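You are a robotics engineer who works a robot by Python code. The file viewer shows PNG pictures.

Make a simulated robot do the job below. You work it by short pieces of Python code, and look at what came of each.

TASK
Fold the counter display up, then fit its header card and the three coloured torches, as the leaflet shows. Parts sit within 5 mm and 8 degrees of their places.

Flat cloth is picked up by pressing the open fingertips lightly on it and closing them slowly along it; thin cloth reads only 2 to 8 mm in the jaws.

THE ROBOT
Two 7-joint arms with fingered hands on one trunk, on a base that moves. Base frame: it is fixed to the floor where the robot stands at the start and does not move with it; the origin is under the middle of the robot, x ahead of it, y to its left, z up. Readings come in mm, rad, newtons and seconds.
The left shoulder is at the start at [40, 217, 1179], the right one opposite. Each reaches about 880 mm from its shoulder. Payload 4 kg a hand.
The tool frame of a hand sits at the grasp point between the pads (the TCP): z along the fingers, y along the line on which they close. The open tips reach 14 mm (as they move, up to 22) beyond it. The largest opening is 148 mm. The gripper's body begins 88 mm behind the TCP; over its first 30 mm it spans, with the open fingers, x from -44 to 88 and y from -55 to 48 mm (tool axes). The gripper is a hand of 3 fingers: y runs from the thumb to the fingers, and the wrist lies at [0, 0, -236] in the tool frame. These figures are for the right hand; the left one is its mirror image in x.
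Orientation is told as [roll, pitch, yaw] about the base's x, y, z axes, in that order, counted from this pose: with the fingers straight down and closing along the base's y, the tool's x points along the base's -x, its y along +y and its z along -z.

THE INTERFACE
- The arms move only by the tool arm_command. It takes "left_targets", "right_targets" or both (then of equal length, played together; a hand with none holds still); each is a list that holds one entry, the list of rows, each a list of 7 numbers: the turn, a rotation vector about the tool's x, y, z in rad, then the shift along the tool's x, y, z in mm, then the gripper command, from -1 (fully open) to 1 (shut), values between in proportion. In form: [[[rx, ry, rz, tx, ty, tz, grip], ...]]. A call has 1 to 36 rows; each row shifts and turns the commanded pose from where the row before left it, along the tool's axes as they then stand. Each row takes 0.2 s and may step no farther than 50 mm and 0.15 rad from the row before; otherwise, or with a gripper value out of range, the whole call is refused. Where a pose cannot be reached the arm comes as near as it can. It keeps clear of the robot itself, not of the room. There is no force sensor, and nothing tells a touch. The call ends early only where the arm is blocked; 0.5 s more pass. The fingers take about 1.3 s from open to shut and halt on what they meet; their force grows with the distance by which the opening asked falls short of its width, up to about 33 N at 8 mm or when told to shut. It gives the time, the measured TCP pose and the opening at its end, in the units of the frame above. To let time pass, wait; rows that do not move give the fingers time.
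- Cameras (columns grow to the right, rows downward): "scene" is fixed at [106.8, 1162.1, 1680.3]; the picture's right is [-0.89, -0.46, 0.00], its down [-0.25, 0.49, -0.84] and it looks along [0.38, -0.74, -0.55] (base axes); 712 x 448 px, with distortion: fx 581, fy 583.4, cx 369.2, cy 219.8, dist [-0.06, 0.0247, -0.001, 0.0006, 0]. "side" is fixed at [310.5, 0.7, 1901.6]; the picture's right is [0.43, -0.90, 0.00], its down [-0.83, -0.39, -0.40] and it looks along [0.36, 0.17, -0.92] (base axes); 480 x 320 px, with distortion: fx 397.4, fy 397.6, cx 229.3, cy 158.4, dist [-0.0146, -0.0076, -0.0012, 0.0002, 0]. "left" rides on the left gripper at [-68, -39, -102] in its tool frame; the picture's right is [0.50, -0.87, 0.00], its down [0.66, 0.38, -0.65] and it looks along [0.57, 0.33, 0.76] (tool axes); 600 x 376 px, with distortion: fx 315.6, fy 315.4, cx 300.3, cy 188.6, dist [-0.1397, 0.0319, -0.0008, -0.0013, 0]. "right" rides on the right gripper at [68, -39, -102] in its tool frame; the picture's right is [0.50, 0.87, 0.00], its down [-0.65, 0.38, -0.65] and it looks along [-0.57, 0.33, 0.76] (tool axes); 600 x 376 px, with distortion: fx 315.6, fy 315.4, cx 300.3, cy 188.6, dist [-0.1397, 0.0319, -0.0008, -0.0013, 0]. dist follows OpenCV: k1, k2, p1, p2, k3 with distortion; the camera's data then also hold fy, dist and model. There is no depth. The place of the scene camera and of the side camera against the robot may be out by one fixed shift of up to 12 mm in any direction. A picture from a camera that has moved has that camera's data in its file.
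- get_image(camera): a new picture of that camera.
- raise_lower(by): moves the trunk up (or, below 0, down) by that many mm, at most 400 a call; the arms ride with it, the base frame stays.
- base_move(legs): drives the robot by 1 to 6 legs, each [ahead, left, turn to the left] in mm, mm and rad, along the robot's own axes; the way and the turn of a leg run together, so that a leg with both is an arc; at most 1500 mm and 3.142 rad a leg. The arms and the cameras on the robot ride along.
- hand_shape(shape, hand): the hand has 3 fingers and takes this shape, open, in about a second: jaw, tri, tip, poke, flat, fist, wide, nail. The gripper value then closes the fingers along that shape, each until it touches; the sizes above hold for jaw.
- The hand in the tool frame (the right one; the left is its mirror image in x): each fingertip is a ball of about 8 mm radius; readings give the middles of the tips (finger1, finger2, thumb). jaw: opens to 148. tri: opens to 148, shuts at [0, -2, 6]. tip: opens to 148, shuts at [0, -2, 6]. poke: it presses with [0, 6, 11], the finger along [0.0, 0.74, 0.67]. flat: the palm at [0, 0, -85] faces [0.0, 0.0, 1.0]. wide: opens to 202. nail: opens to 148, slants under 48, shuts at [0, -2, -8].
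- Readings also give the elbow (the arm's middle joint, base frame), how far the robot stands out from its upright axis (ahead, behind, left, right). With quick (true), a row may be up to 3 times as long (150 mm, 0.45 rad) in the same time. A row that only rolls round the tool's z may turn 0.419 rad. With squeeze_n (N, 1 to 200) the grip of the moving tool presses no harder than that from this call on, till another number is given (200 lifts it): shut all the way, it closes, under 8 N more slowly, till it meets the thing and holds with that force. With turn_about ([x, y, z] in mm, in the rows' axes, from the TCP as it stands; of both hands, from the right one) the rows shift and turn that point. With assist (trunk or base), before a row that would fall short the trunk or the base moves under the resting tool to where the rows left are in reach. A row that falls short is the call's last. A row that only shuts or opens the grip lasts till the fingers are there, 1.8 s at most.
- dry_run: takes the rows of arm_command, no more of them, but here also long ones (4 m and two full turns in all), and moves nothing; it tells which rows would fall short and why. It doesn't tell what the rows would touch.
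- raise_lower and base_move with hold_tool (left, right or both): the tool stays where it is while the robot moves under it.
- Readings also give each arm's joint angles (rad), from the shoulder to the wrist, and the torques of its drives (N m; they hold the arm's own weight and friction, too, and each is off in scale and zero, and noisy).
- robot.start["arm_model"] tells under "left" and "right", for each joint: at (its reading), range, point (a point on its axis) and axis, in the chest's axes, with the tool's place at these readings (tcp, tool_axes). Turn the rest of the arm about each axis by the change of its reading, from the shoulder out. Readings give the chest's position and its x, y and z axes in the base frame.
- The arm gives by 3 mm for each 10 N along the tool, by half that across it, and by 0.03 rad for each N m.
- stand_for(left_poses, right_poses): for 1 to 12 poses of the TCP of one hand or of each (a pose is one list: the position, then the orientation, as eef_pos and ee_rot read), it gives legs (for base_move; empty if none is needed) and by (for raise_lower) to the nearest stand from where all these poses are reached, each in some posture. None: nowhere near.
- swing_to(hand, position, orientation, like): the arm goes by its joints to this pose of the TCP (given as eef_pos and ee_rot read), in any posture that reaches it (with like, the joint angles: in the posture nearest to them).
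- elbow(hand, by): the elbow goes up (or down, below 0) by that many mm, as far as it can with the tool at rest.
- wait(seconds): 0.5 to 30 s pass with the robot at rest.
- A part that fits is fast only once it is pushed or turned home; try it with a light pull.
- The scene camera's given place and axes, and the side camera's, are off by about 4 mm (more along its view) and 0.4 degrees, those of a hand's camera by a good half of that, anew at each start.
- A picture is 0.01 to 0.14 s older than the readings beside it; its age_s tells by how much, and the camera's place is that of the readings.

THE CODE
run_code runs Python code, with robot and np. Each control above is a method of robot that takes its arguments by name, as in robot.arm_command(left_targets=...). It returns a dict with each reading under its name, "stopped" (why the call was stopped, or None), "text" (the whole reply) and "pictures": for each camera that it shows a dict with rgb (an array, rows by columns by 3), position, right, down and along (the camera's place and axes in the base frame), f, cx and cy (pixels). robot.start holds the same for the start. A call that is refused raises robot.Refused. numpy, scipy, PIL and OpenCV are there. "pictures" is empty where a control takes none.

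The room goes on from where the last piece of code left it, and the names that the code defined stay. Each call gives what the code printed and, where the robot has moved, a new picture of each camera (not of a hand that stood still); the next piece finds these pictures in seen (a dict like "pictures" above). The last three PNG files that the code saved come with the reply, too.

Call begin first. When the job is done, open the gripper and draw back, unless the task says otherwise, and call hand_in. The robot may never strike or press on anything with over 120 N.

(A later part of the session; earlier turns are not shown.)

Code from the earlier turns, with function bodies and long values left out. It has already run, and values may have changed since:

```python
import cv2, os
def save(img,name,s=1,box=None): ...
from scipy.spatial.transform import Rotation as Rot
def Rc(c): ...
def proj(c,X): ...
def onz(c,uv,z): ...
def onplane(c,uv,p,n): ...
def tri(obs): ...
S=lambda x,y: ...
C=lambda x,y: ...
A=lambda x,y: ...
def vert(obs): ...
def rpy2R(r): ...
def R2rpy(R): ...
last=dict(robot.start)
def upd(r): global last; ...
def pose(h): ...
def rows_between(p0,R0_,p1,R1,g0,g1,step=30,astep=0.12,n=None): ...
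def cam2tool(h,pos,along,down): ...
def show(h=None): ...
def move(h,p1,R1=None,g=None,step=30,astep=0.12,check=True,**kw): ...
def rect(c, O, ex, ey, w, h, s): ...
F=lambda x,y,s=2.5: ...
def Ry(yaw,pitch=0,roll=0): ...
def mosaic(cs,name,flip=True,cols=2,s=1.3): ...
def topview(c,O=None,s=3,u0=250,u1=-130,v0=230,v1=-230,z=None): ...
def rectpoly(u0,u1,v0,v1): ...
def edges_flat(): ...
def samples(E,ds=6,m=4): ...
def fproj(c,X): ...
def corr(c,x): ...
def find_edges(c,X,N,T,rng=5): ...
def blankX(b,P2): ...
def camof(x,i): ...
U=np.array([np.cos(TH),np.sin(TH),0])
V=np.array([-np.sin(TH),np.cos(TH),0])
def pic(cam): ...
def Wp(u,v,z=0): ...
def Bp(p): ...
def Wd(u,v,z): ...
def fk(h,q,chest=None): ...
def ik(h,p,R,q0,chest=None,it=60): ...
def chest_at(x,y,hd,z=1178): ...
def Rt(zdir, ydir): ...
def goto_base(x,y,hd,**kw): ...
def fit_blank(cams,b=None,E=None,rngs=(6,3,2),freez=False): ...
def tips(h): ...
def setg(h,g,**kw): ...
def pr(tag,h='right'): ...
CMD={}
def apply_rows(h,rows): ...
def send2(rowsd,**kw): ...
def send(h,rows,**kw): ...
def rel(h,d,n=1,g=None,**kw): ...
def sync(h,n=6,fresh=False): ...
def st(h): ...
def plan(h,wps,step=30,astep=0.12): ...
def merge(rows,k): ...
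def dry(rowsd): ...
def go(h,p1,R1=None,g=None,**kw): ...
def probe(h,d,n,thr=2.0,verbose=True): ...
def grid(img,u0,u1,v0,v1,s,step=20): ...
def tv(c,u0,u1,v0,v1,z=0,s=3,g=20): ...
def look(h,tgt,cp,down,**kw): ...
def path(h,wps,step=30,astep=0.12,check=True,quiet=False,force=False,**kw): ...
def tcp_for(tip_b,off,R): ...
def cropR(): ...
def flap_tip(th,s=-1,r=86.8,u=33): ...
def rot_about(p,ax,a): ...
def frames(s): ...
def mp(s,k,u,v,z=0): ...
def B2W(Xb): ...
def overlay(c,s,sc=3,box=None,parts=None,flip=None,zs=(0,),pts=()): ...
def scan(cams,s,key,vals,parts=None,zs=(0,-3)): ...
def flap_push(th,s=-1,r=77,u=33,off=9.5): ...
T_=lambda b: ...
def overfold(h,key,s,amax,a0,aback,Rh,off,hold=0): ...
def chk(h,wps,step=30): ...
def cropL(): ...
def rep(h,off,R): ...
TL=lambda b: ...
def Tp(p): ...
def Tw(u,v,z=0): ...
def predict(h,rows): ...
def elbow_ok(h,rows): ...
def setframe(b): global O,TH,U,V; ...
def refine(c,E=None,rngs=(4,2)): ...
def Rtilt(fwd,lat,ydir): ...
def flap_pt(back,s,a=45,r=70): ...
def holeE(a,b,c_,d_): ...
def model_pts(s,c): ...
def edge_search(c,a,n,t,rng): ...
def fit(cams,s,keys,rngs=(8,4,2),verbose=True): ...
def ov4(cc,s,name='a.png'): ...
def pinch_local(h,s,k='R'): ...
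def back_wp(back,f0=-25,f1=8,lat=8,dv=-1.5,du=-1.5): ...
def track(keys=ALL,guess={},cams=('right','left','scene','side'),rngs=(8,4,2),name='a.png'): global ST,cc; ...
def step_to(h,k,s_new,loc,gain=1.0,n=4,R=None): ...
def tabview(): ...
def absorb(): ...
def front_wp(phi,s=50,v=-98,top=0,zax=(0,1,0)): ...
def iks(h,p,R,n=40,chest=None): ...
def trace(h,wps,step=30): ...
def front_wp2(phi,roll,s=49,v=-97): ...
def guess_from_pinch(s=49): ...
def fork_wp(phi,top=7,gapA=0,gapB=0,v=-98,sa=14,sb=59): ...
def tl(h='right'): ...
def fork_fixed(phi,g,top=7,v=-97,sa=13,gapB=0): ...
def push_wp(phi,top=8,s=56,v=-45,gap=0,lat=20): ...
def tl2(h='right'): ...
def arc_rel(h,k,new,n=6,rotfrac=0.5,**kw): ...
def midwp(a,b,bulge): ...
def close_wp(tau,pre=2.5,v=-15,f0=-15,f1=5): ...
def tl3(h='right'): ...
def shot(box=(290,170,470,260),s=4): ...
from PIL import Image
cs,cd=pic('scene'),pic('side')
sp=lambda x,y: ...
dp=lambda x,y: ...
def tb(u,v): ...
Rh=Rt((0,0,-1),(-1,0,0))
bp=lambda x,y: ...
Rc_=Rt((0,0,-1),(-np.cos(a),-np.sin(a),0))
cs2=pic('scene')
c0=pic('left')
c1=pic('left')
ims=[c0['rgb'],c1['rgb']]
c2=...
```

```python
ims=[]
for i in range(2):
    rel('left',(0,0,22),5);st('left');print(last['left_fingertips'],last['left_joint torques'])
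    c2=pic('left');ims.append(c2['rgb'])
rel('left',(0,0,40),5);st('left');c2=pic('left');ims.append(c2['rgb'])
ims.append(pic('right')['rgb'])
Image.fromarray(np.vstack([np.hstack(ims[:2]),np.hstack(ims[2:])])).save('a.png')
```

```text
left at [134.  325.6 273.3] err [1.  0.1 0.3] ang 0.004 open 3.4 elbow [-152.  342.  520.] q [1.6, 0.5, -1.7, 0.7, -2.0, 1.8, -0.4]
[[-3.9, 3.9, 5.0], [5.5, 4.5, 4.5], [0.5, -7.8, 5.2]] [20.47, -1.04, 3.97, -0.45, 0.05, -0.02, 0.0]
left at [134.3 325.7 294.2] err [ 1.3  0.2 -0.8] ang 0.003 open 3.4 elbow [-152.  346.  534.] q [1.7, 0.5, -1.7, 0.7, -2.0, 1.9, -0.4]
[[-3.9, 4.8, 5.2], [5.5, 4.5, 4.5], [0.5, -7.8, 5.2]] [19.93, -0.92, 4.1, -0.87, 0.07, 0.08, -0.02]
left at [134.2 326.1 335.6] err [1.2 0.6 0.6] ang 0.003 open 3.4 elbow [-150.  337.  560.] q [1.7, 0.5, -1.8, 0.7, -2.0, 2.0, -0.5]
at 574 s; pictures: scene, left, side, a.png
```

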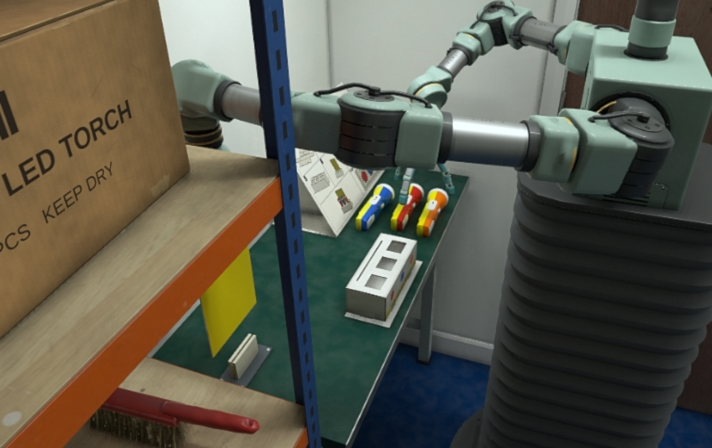

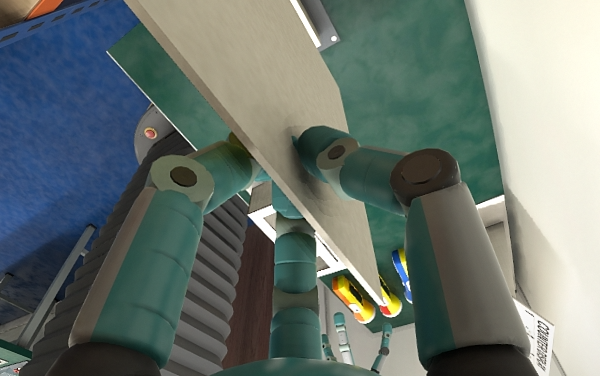

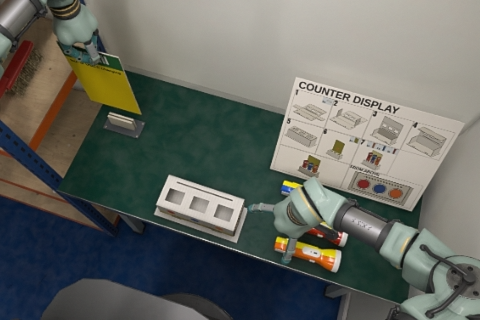

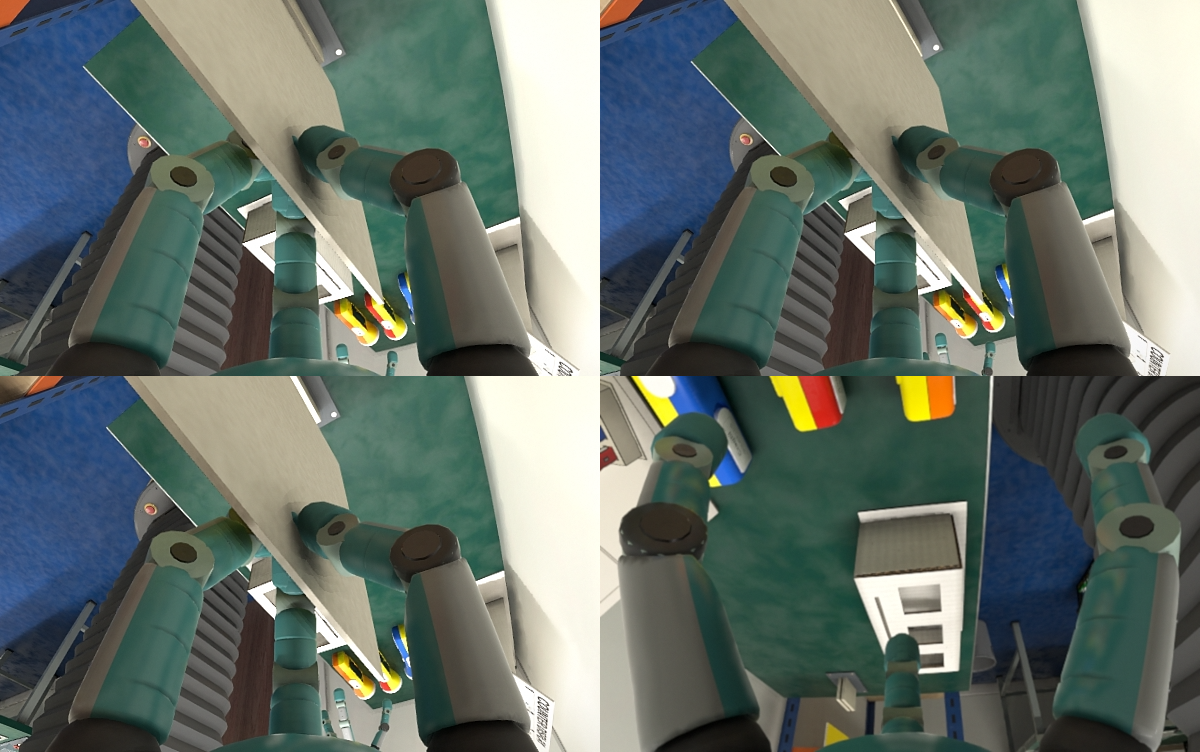

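```python
p1,R1=cam2tool('right',Wp(-48,-262,180),Wp(-14,30,75)-Wp(-48,-262,180),Wd(0,0,1))
r_=8+74*(1+0.25)/2
print(Bp(p1),[Bp(p1+R1@np.array(t)).round() for t in [[-.866*r_,.5*r_,6],[.866*r_,.5*r_,6],[0,-r_,6]]])
chk('right',[(p1,R1)])
path('left',[(Wp(115,150,335),Rc_),(Wp(40,30,335),Rh),(Wp(-17,5,335),Rh)],step=18)
print(last['left_fingertips'])
```

```text
[ -34.59 -142.79  130.38] [array([-29., -93., 152.]), array([ -84., -158.,  112.]), array([  10., -169.,  112.])]
right pred q [ 1.38  0.78 -1.86  1.82 -1.81  0.84  1.43] elbow [-187. -500.  444.] wrist [ -51. -281.  336.] dry True
left at [-17.6   6.9 334.3] err [-0.6  1.9 -0.7] ang 0.005 open 3.4 elbow [-124.  268.  550.] q [1.7, 0.3, -1.5, 1.6, -2.1, 2.0, 0.6]
[[-3.9, 4.8, 5.2], [5.5, 4.5, 4.5], [0.5, -7.8, 5.2]]
at 580 s; pictures: scene, left, side
```

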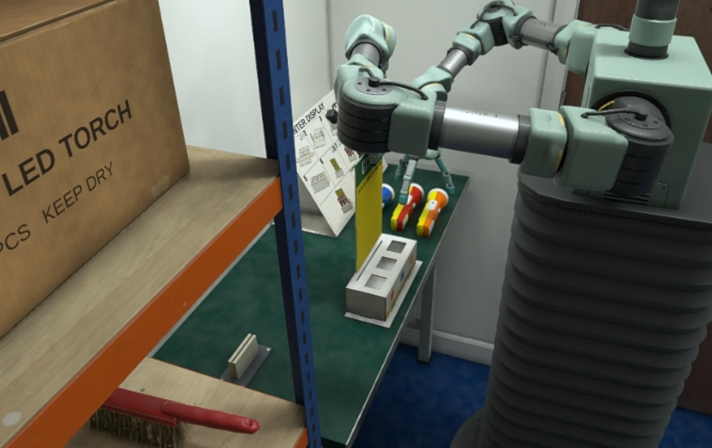

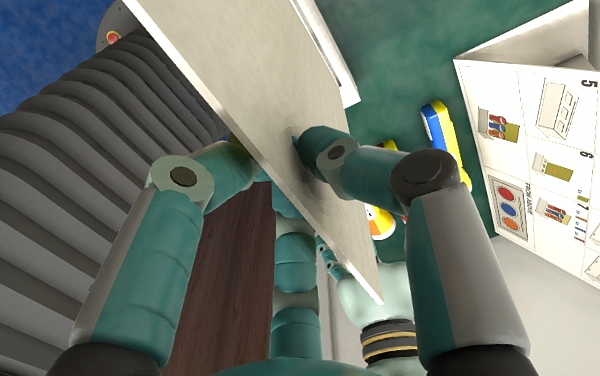

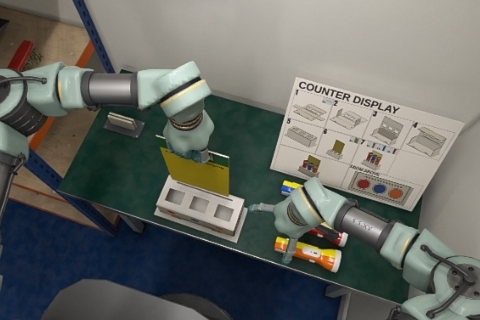

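```python
p1,R1=cam2tool('right',Wp(-55,-283,185),Wp(-14,20,72)-Wp(-55,-283,185),Wd(0,0,1))
setg('right',-0.25)
go('right',p1,R1)
cR=pic('right');cL=pic('left');cs=pic('scene');cd=pic('side')
track(['du','dv','yaw'],rngs=(3,2),name=None)
save(cR['rgb'],'a.png',5,(180,100,420,300))
save(cL['rgb'],'b.png',6,(260,0,400,140))
a=cv2.resize(cs['rgb'][150:330,335:425],None,fx=6,fy=6,interpolation=cv2.INTER_CUBIC)
b=cv2.resize(cd['rgb'][135:243,148:256],None,fx=10,fy=10,interpolation=cv2.INTER_CUBIC)
Image.fromarray(np.hstack([a,b])).save('c.png')
```

```text
right at [ -39.2 -166.1  133.7] err [ 0.2 -1.5 -0.4] ang 0.002 open 92.0 elbow [-195. -499.  453.] q [1.4, 0.8, -1.9, 1.9, -1.8, 0.8, 1.4]
{'du': 0.2, 'dv': 0.3, 'yaw': -0.0}
{'right': ['base:53/53', 'top:144/144', 'R:41/42'], 'left': ['top:5/14'], 'scene': ['base:104/104', 'top:151/151', 'front:24/28', 'L:4/4'], 'side': ['base:110/110', 'top:121/122', 'front:9/14']}
at 583 s; pictures: scene, right, side, a.png, b.png, c.png
```

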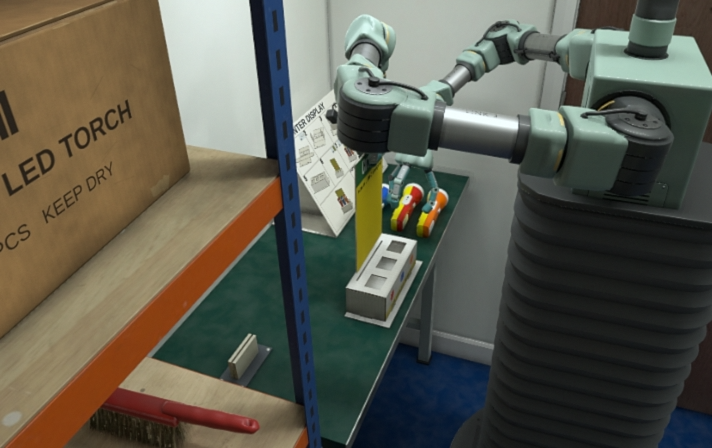

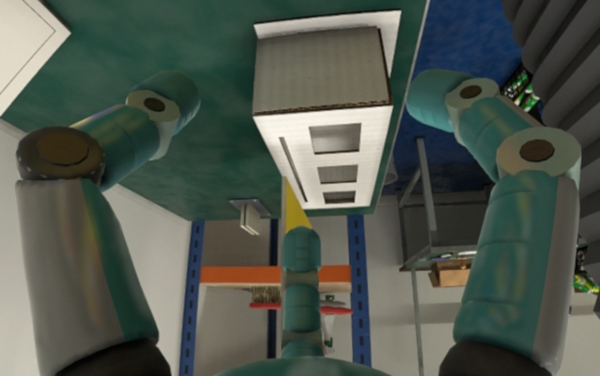

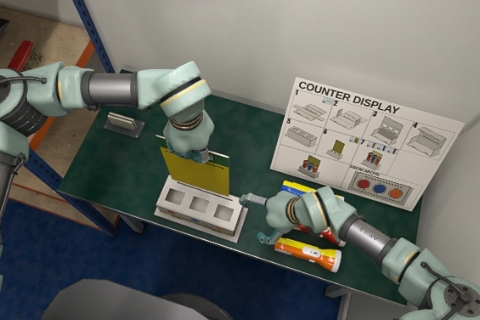

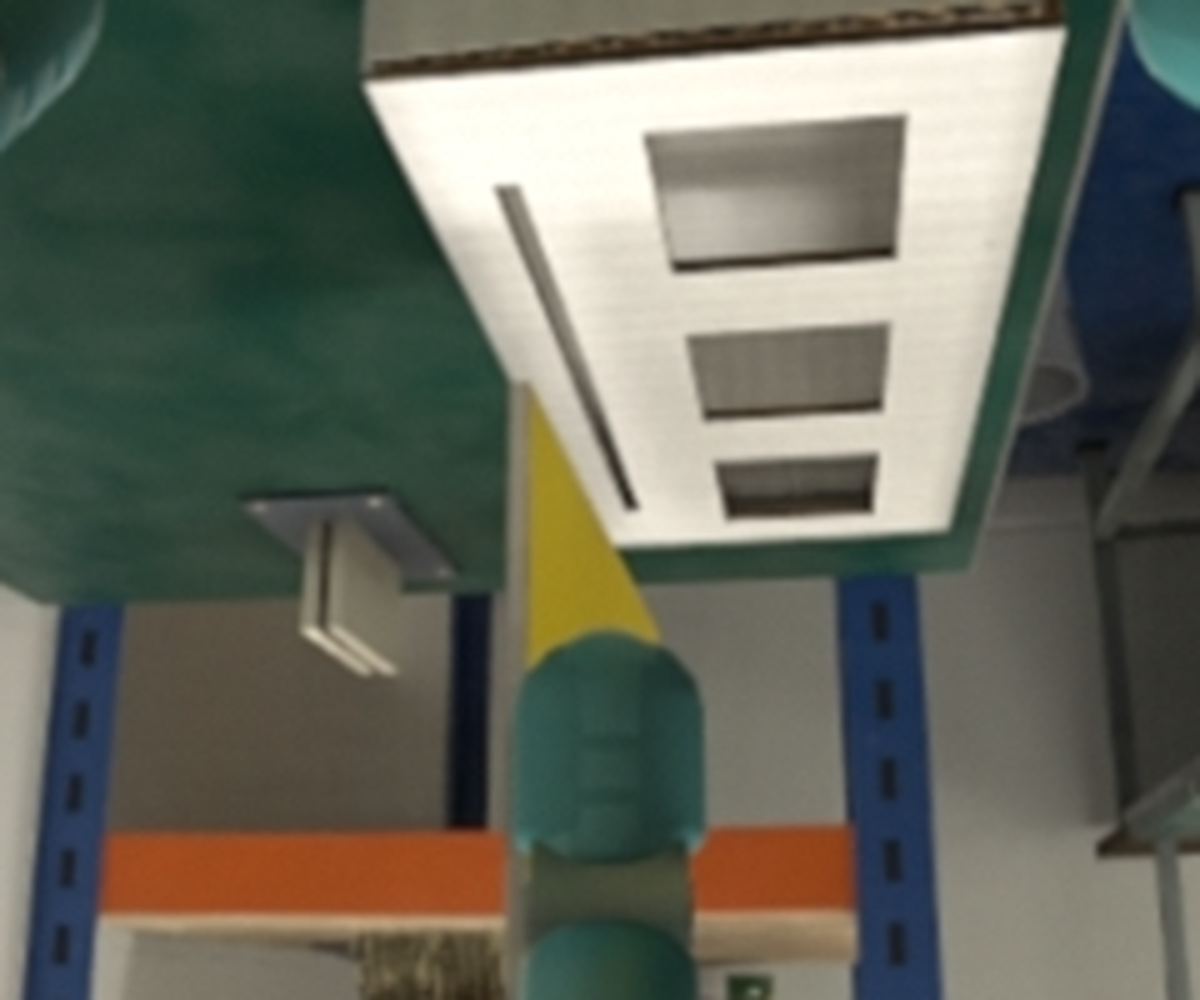

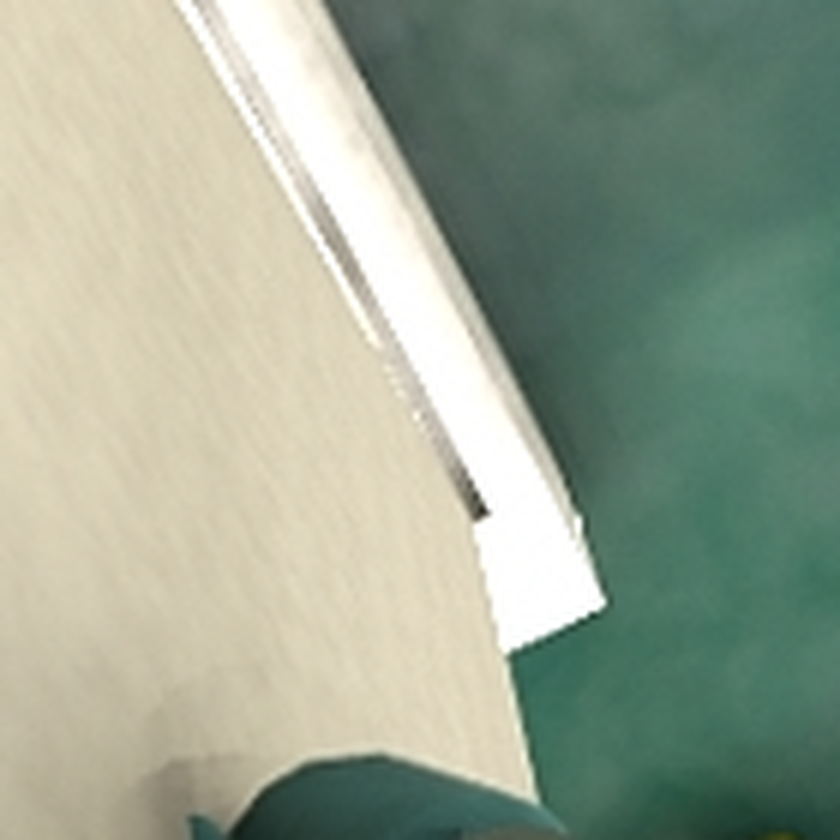

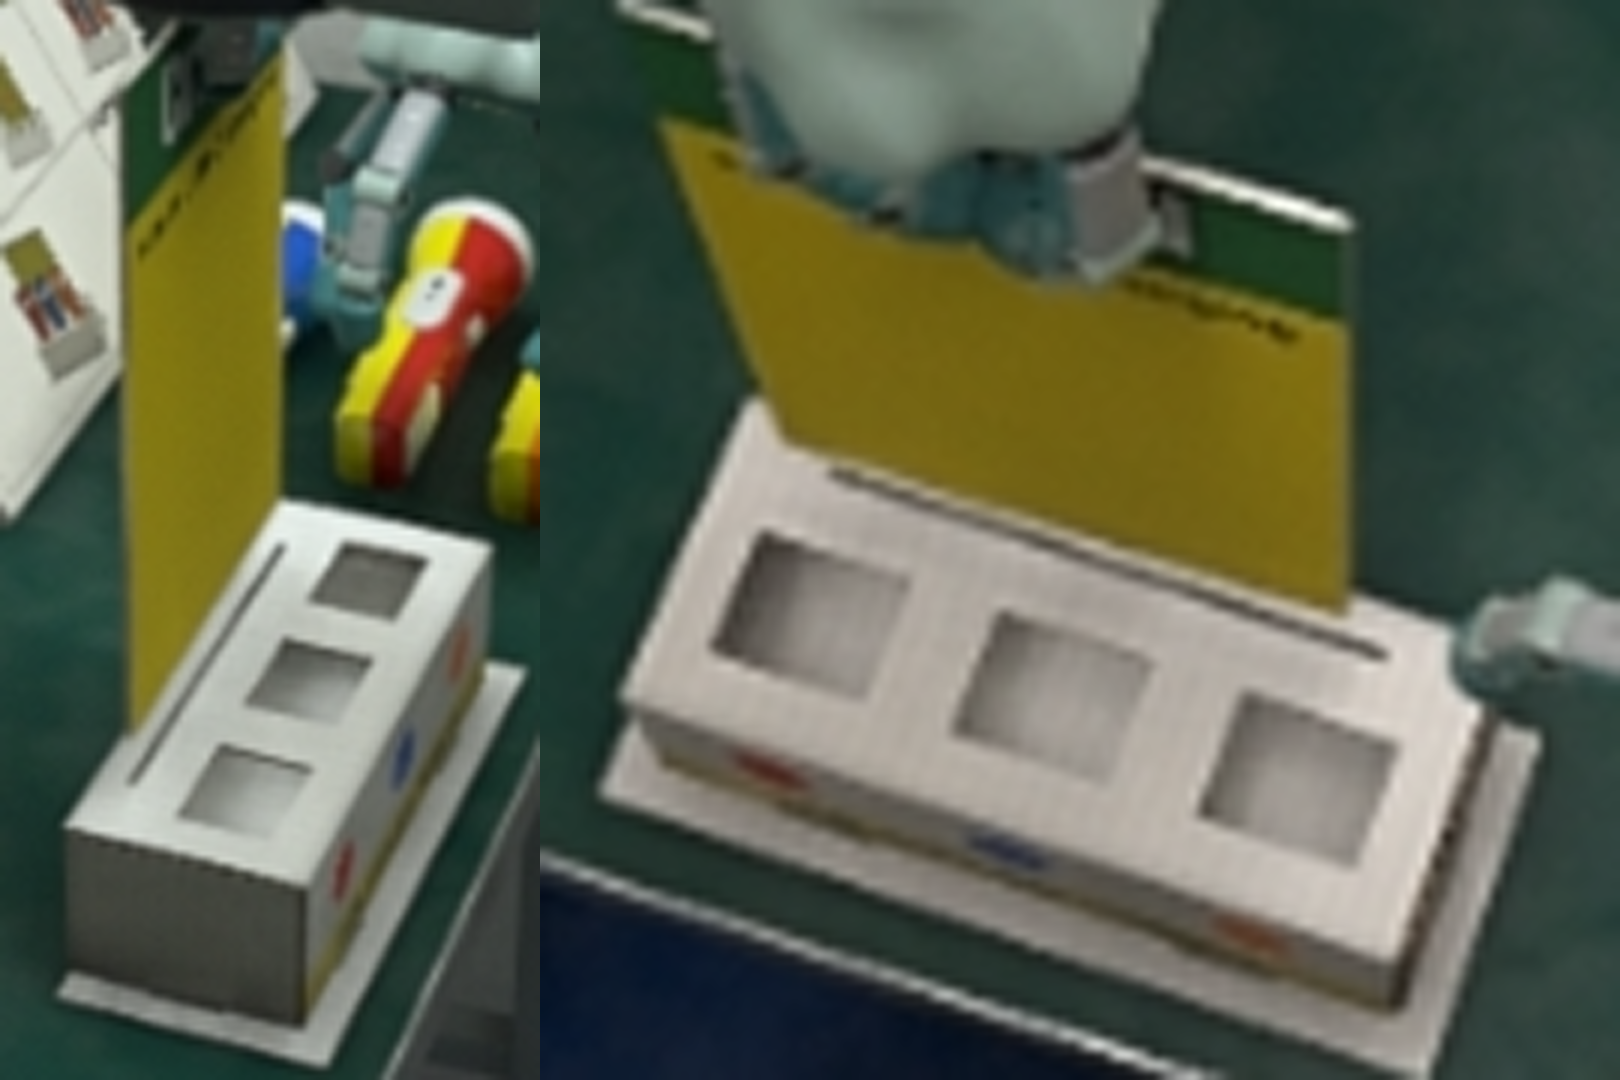

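```python
def cp_(ox,oy,s,dx=0): return lambda x,y:((x-dx+.5)/s-.5+ox,(y+.5)/s-.5+oy)
fr,fs,fd,fl=cp_(180,100,5),cp_(335,150,6),cp_(148,135,10,540),cp_(260,0,6)
for n,o in [('BR',[(cR,fr(527,382)),(cd,fd(1346,618)),(cs,fs(280,503))]),('BRb',[(cR,fr(510,382)),(cL,fl(476,530))]),('BL',[(cR,fr(662,640)),(cd,fd(788,443)),(cs,fs(134,738))]),('BL2',[(cd,fd(788,443)),(cs,fs(134,738))]),
            ('gyR',[(cd,fd(1346,325)),(cs,fs(283,52))]),('gyL',[(cd,fd(660,118)),(cs,fs(130,225))]),
            ('slotR',[(cR,fr(508,186)),(cd,fd(1388,657)),(cs,fs(281,543)),(cL,fl(482,519))]),('slotL',[(cR,fr(632,508)),(cd,fd(830,470)),(cs,fs(133,783))])]:
    X,e=tri(o);print(n,Bp(X).round(1),e)
print(Bp(CMD['left'][0]),Bp(pose('left')[0]))
```

```text
BR [-15.4 -70.2  97.7] [0.6, 0.4, 0.8]
BRb [-10.7 -69.2  96.9] [1.3, 1.3]
BL [-18.5  88.4 100. ] [0.7, 0.7, 0.8]
BL2 [-18.1  88.   98.7] [0.2, 0.2]
gyR [-15.2 -69.9 295.9] [1.5, 1.5]
gyL [-21.3  87.4 309.4] [0.4, 0.4]
slotR [-12.3 -80.6  69.9] [1.0, 1.0, 1.0, 2.5]
slotL [-13.2  80.6  70.3] [1.0, 1.1, 1.2]
[-17.   5. 335.] [-17.47   6.95 334.2 ]
at 583 s; pictures: none, as the robot has not moved
```

```python
def totool(h,pb): p,R=CMD[h];return R.T@(Wp(*pb)-p)
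BRt=totool('left',(-13.9,-70,97.5));BLt=totool('left',(-16.6,88.5,98.5))
Rcard0=CMD['left'][1].copy()
def card_wp(pb,tilt,yaw=-0.85,pitch=0):
    R=Rot.from_rotvec(U*np.radians(tilt)).as_matrix()@Rot.from_rotvec(V*np.radians(pitch)).as_matrix()@Rot.from_rotvec(np.array([0,0,1.])*np.radians(yaw)).as_matrix()@Rcard0
    return Wp(*pb)-R@BRt,R
w=card_wp((-13.6,-75,74),4);print(Bp(w[0]+w[1]@BLt))
path('left',[card_wp((-13.6,-75,90),4),w],step=5,astep=0.02)
def cardview():
    global cR,cL,cs,cd
    cR=pic('right');cL=pic('left');cs=pic('scene');cd=pic('side')
    a=cv2.resize(cR['rgb'][115:225,255:335],None,fx=8,fy=8,interpolation=cv2.INTER_CUBIC)
    b=cv2.resize(cL['rgb'][20:130,290:370],None,fx=8,fy=8,interpolation=cv2.INTER_CUBIC)
    c=cv2.resize(cs['rgb'][220:300,345:400],None,fx=11,fy=11,interpolation=cv2.INTER_CUBIC)
    Image.fromarray(np.hstack([a,b,c])).save('a.png')
cardview()
```

```text
[-13.95  83.07  86.06]
left at [-15.3 -16.7 315. ] err [ 0.3 -0.  -1.2] ang 0.002 open 3.4 elbow [-116.  231.  547.] q [1.7, 0.2, -1.6, 1.5, -2.2, 2.0, 0.6]
at 585 s; pictures: scene, left, side, a.png
```

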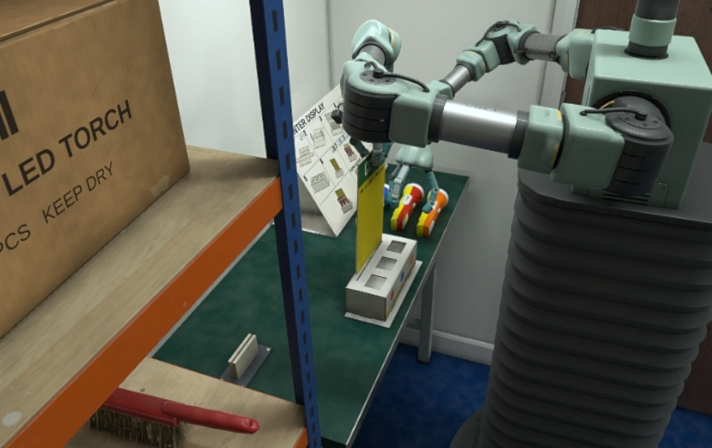

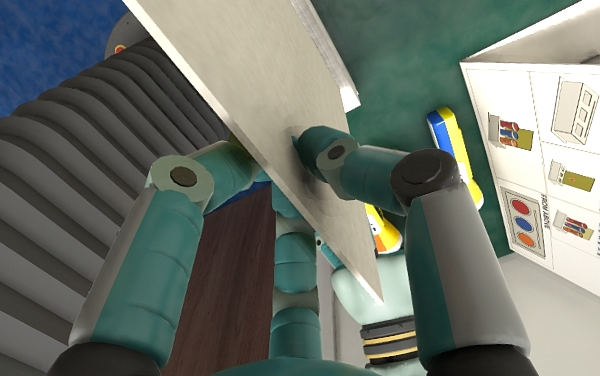

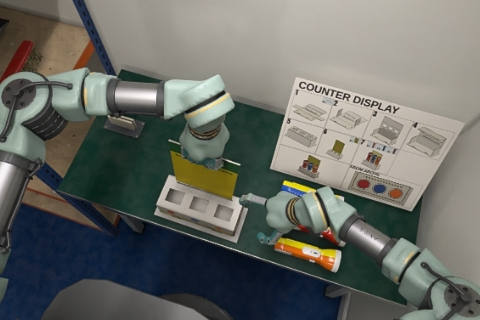

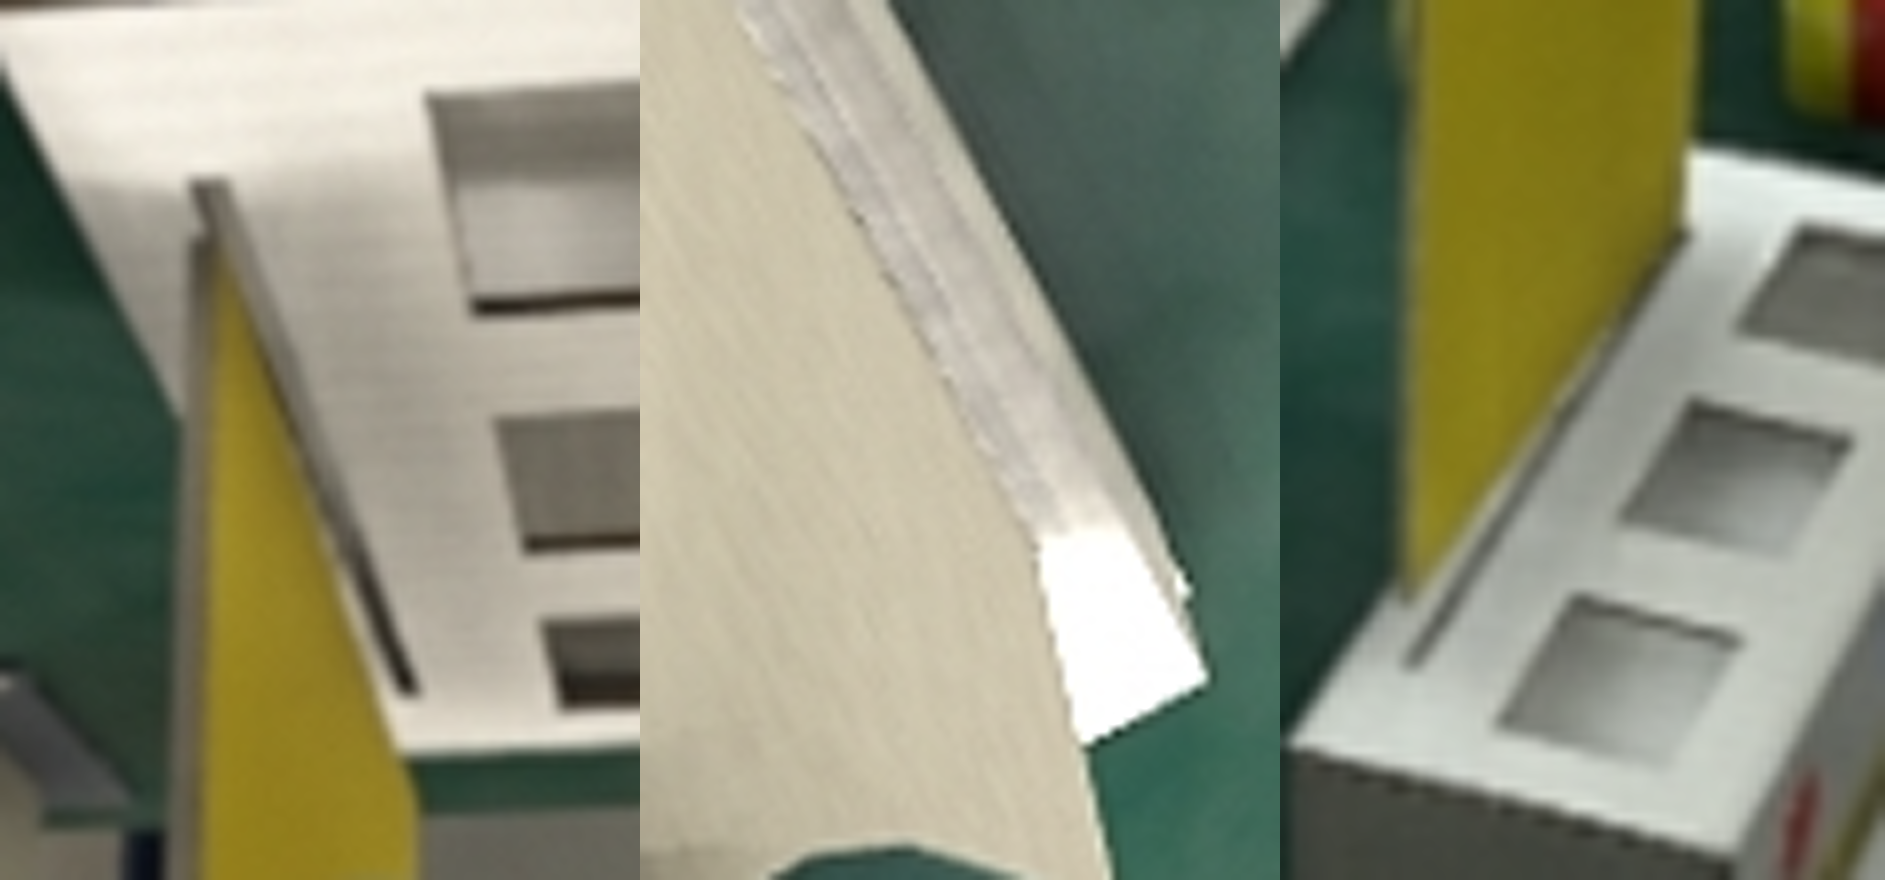

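```python
fr=cp_(255,115,8)
for x_,y_ in [(192,243),(222,243)]: print([Bp(onplane(cR,fr(x_,y_),Wp(0,v,0),V)).round(1) for v in (-78,-75,-72)])
for x_,y_ in [(191,182),(227,180),(398,694),(420,694)]: print('slot',Bp(onplane(cR,fr(x_,y_),Wp(0,0,69.3),[0,0,1])).round(1))
print('BL',[Bp(onplane(cR,fr(417,805),Wp(0,v,0),V)).round(1) for v in (80,83,86)])
fs=cp_(345,220,11,1280)
X,e=tri([(cR,fr(417,805)),(cs,fs(1413,600))]);print(Bp(X),e)
X,e=tri([(cR,fr(420,694)),(cs,fs(1418,667))]);print(Bp(X),e)
```

```text
[array([-11.2, -78. ,  75.3]), array([-10.5, -75. ,  73.7]), array([ -9.9, -72. ,  72.1])]
[array([-14. , -78. ,  75.5]), array([-13.4, -75. ,  73.9]), array([-12.8, -72. ,  72.3])]
slot [-11.1 -78.8  69.3]
slot [-14.5 -78.7  69.3]
slot [-10.6  80.7  69.3]
slot [-13.9  81.1  69.3]
BL [array([-13.5,  80. ,  87.1]), array([-13.1,  83. ,  86.2]), array([-12.8,  86. ,  85.4])]
[-13.75  79.52  87.09] [0.2, 0.2]
[-14.33  79.02  69.91] [0.2, 0.2]
at 585 s; pictures: none, as the robot has not moved
```

```python
path('left',[card_wp((-14.4,-75,71),4)],step=2,astep=0.02)
cardview()
im1=np.array(Image.open('a.png'))
path('left',[card_wp((-14.4,-75,66),4)],step=2,astep=0.02);print(last['left_fingertips'],last['left_joint torques'])
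cardview()
im2=np.array(Image.open('a.png'))
Image.fromarray(im1).save('b.png');Image.fromarray(im2).save('a.png')
```

```text
left at [-16.  -16.3 311.6] err [ 0.4  0.4 -1.6] ang 0.003 open 3.4 elbow [-117.  232.  543.] q [1.7, 0.2, -1.6, 1.5, -2.2, 2.0, 0.6]
left at [-15.3 -16.1 307.2] err [ 1.1  0.6 -1. ] ang 0.003 open 3.4 elbow [-115.  231.  538.] q [1.7, 0.2, -1.6, 1.6, -2.2, 2.0, 0.6]
[[-3.9, 4.8, 5.2], [5.5, 4.5, 4.5], [0.5, -7.8, 5.2]] [18.19, 0.76, 6.82, -0.43, -0.14, -0.08, -0.01]
at 587 s; pictures: scene, left, side, b.png, a.png
```

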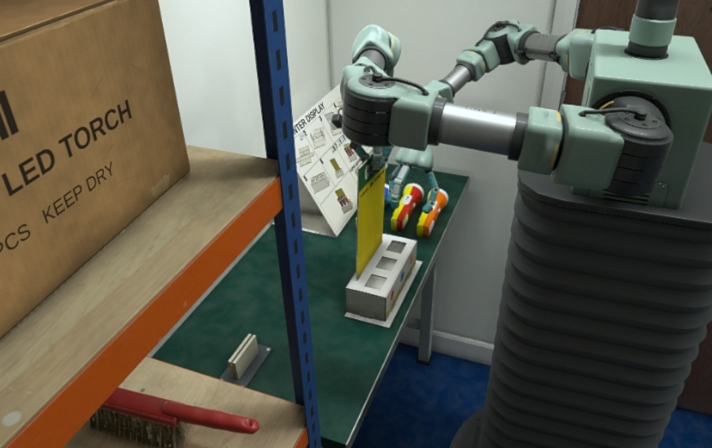

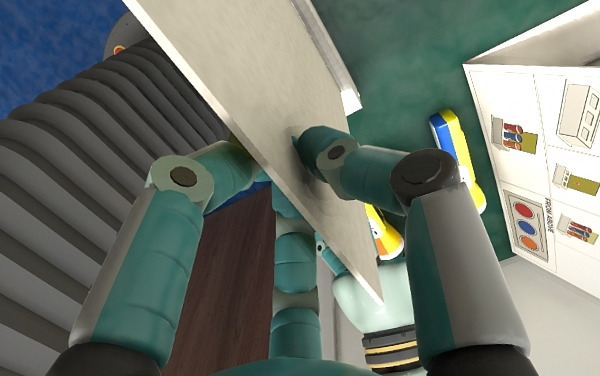

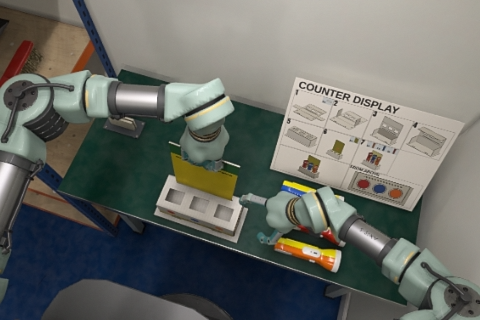

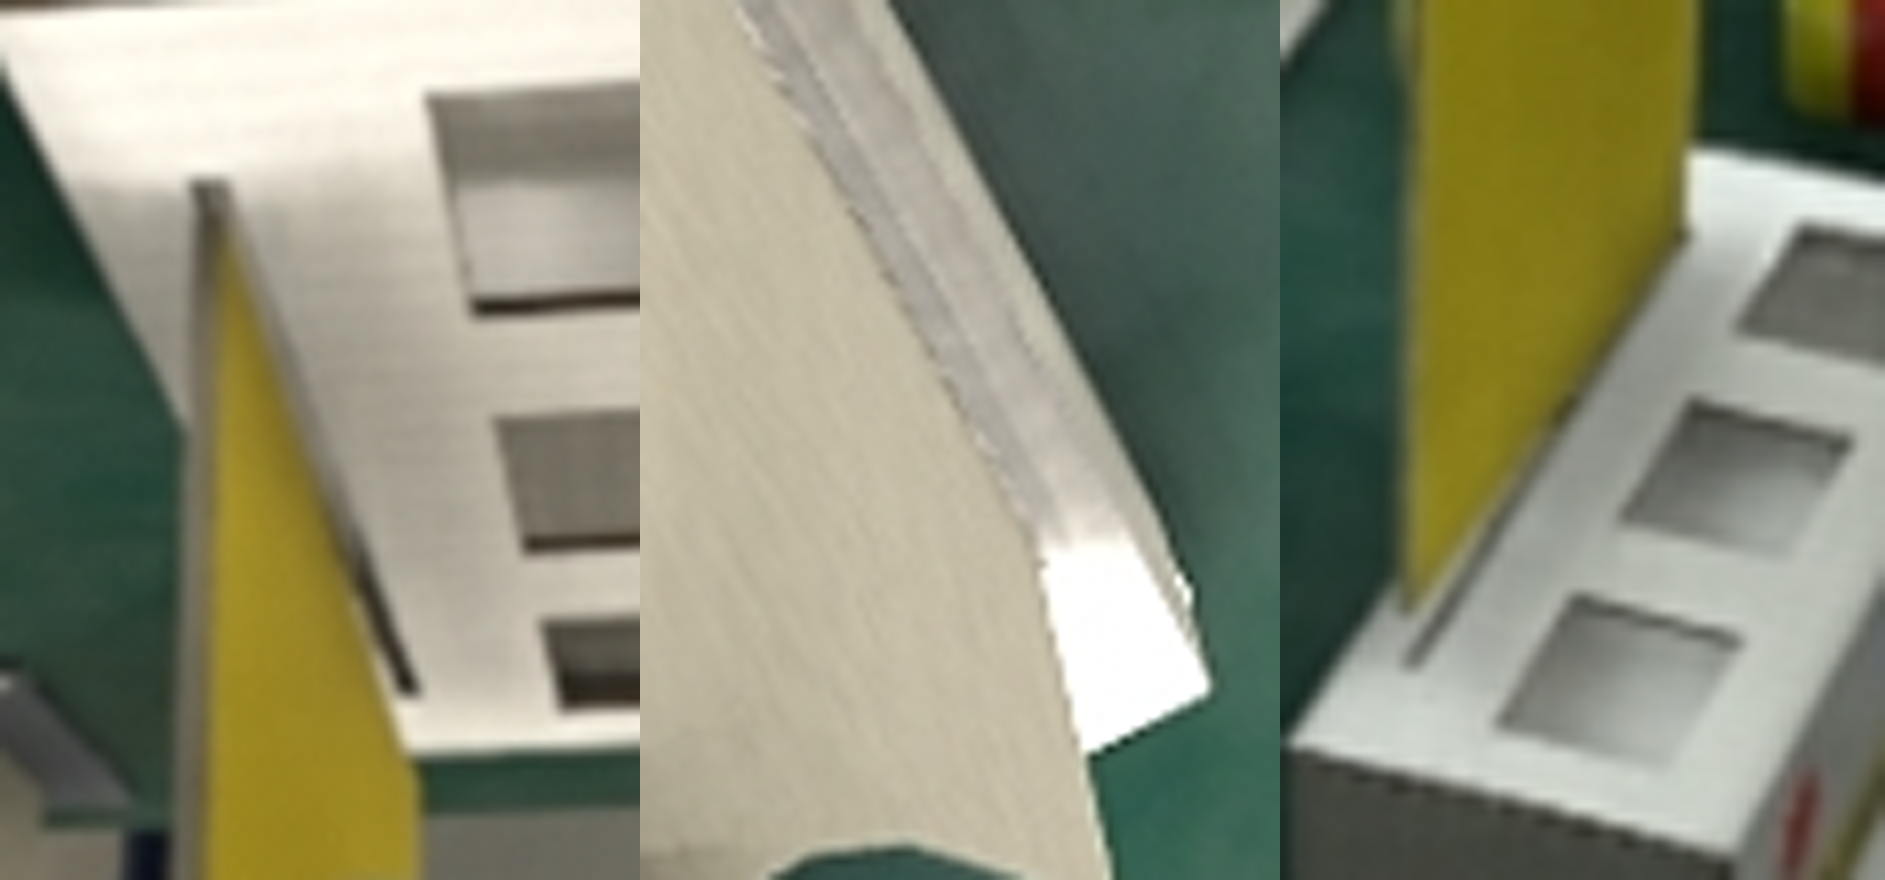

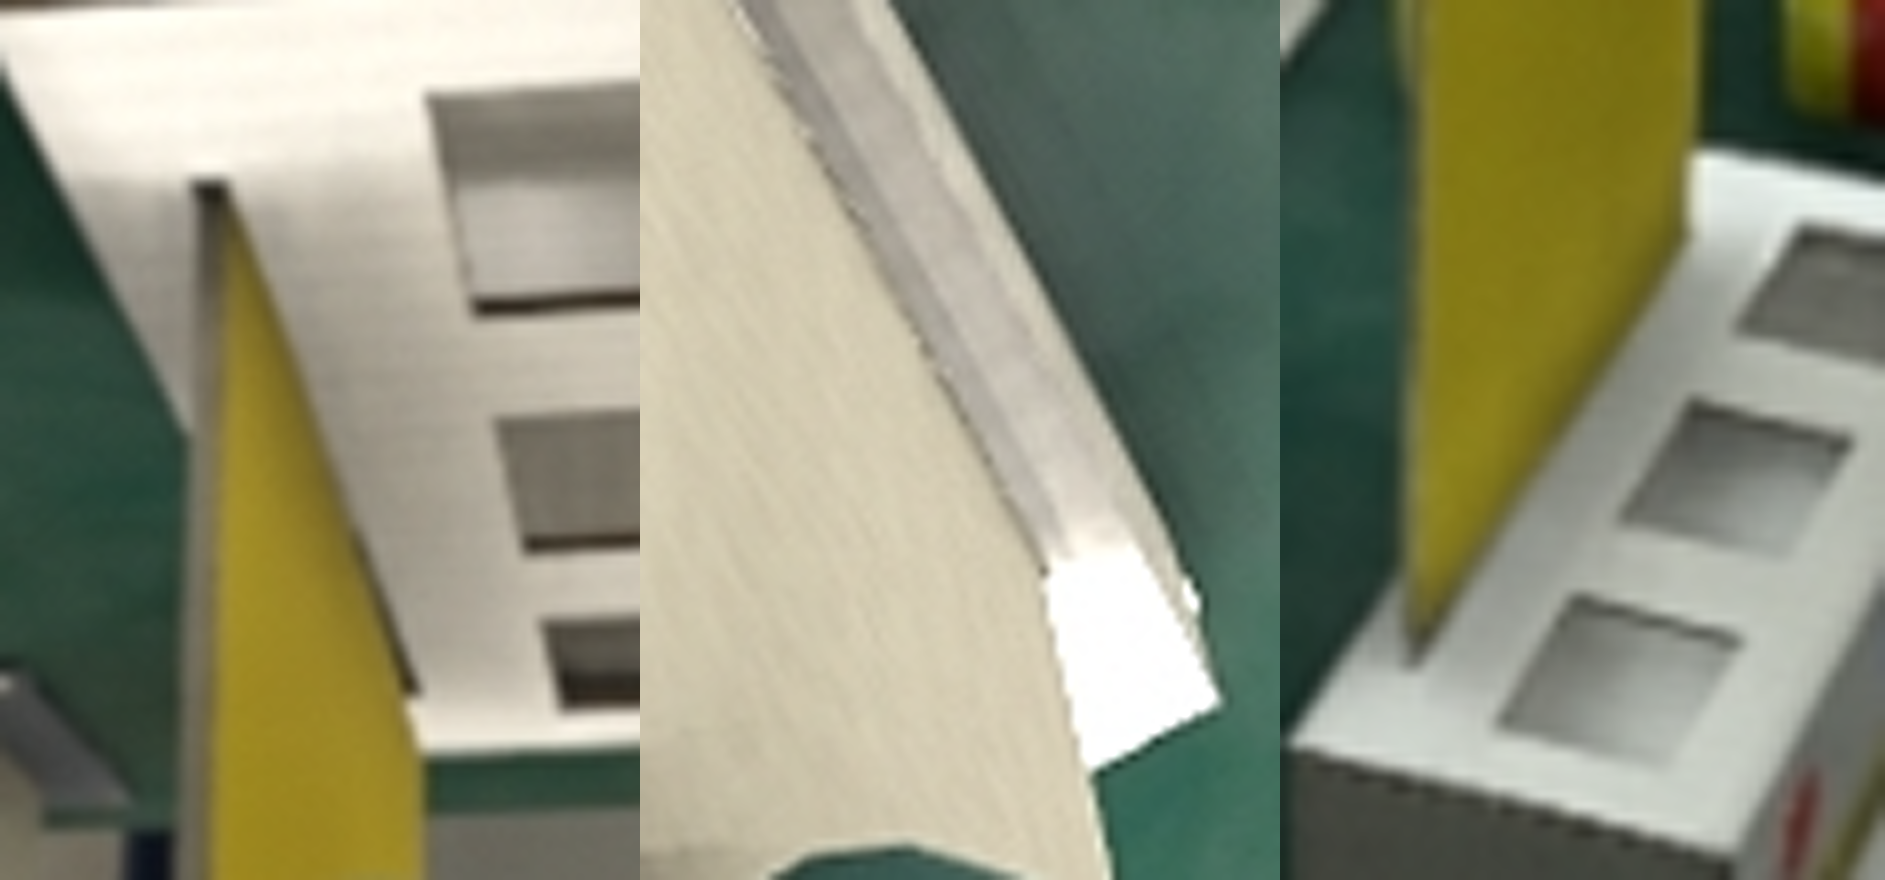

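```python
path('left',[card_wp((-14.2,-77.7,65),3.5),card_wp((-14.2,-77.7,64),2.3)],step=2,astep=0.01);print(last['left_fingertips'],last['left_joint torques'])
cardview();im1=np.array(Image.open('a.png'))
path('left',[card_wp((-14.2,-77.7,63),0.8)],step=2,astep=0.01);print(last['left_fingertips'],last['left_joint torques'])
cardview();im2=np.array(Image.open('a.png'))
Image.fromarray(im1).save('b.png');Image.fromarray(im2).save('a.png')
```

```text
left at [-16.1 -12.3 303.4] err [ 0.1 -0.1 -0.9] ang 0.004 open 3.4 elbow [-117.  242.  533.] q [1.6, 0.2, -1.6, 1.6, -2.2, 2.0, 0.6]
[[-3.9, 4.8, 5.2], [5.5, 4.5, 4.5], [0.5, -7.8, 5.2]] [17.61, 0.86, 7.17, 0.12, -0.07, -0.1, 0.06]
left at [-15.8  -8.5 302.7] err [ 0.3 -2.5  1.2] ang 0.008 open 3.1 elbow [-120.  251.  529.] q [1.6, 0.2, -1.6, 1.6, -2.2, 2.0, 0.6]
[[-3.9, 4.8, 5.2], [5.5, 4.5, 4.5], [0.5, -7.8, 5.2]] [15.63, 1.26, 5.1, 0.01, -0.13, 0.12, 0.1]
at 589 s; pictures: scene, left, side, b.png, a.png
```

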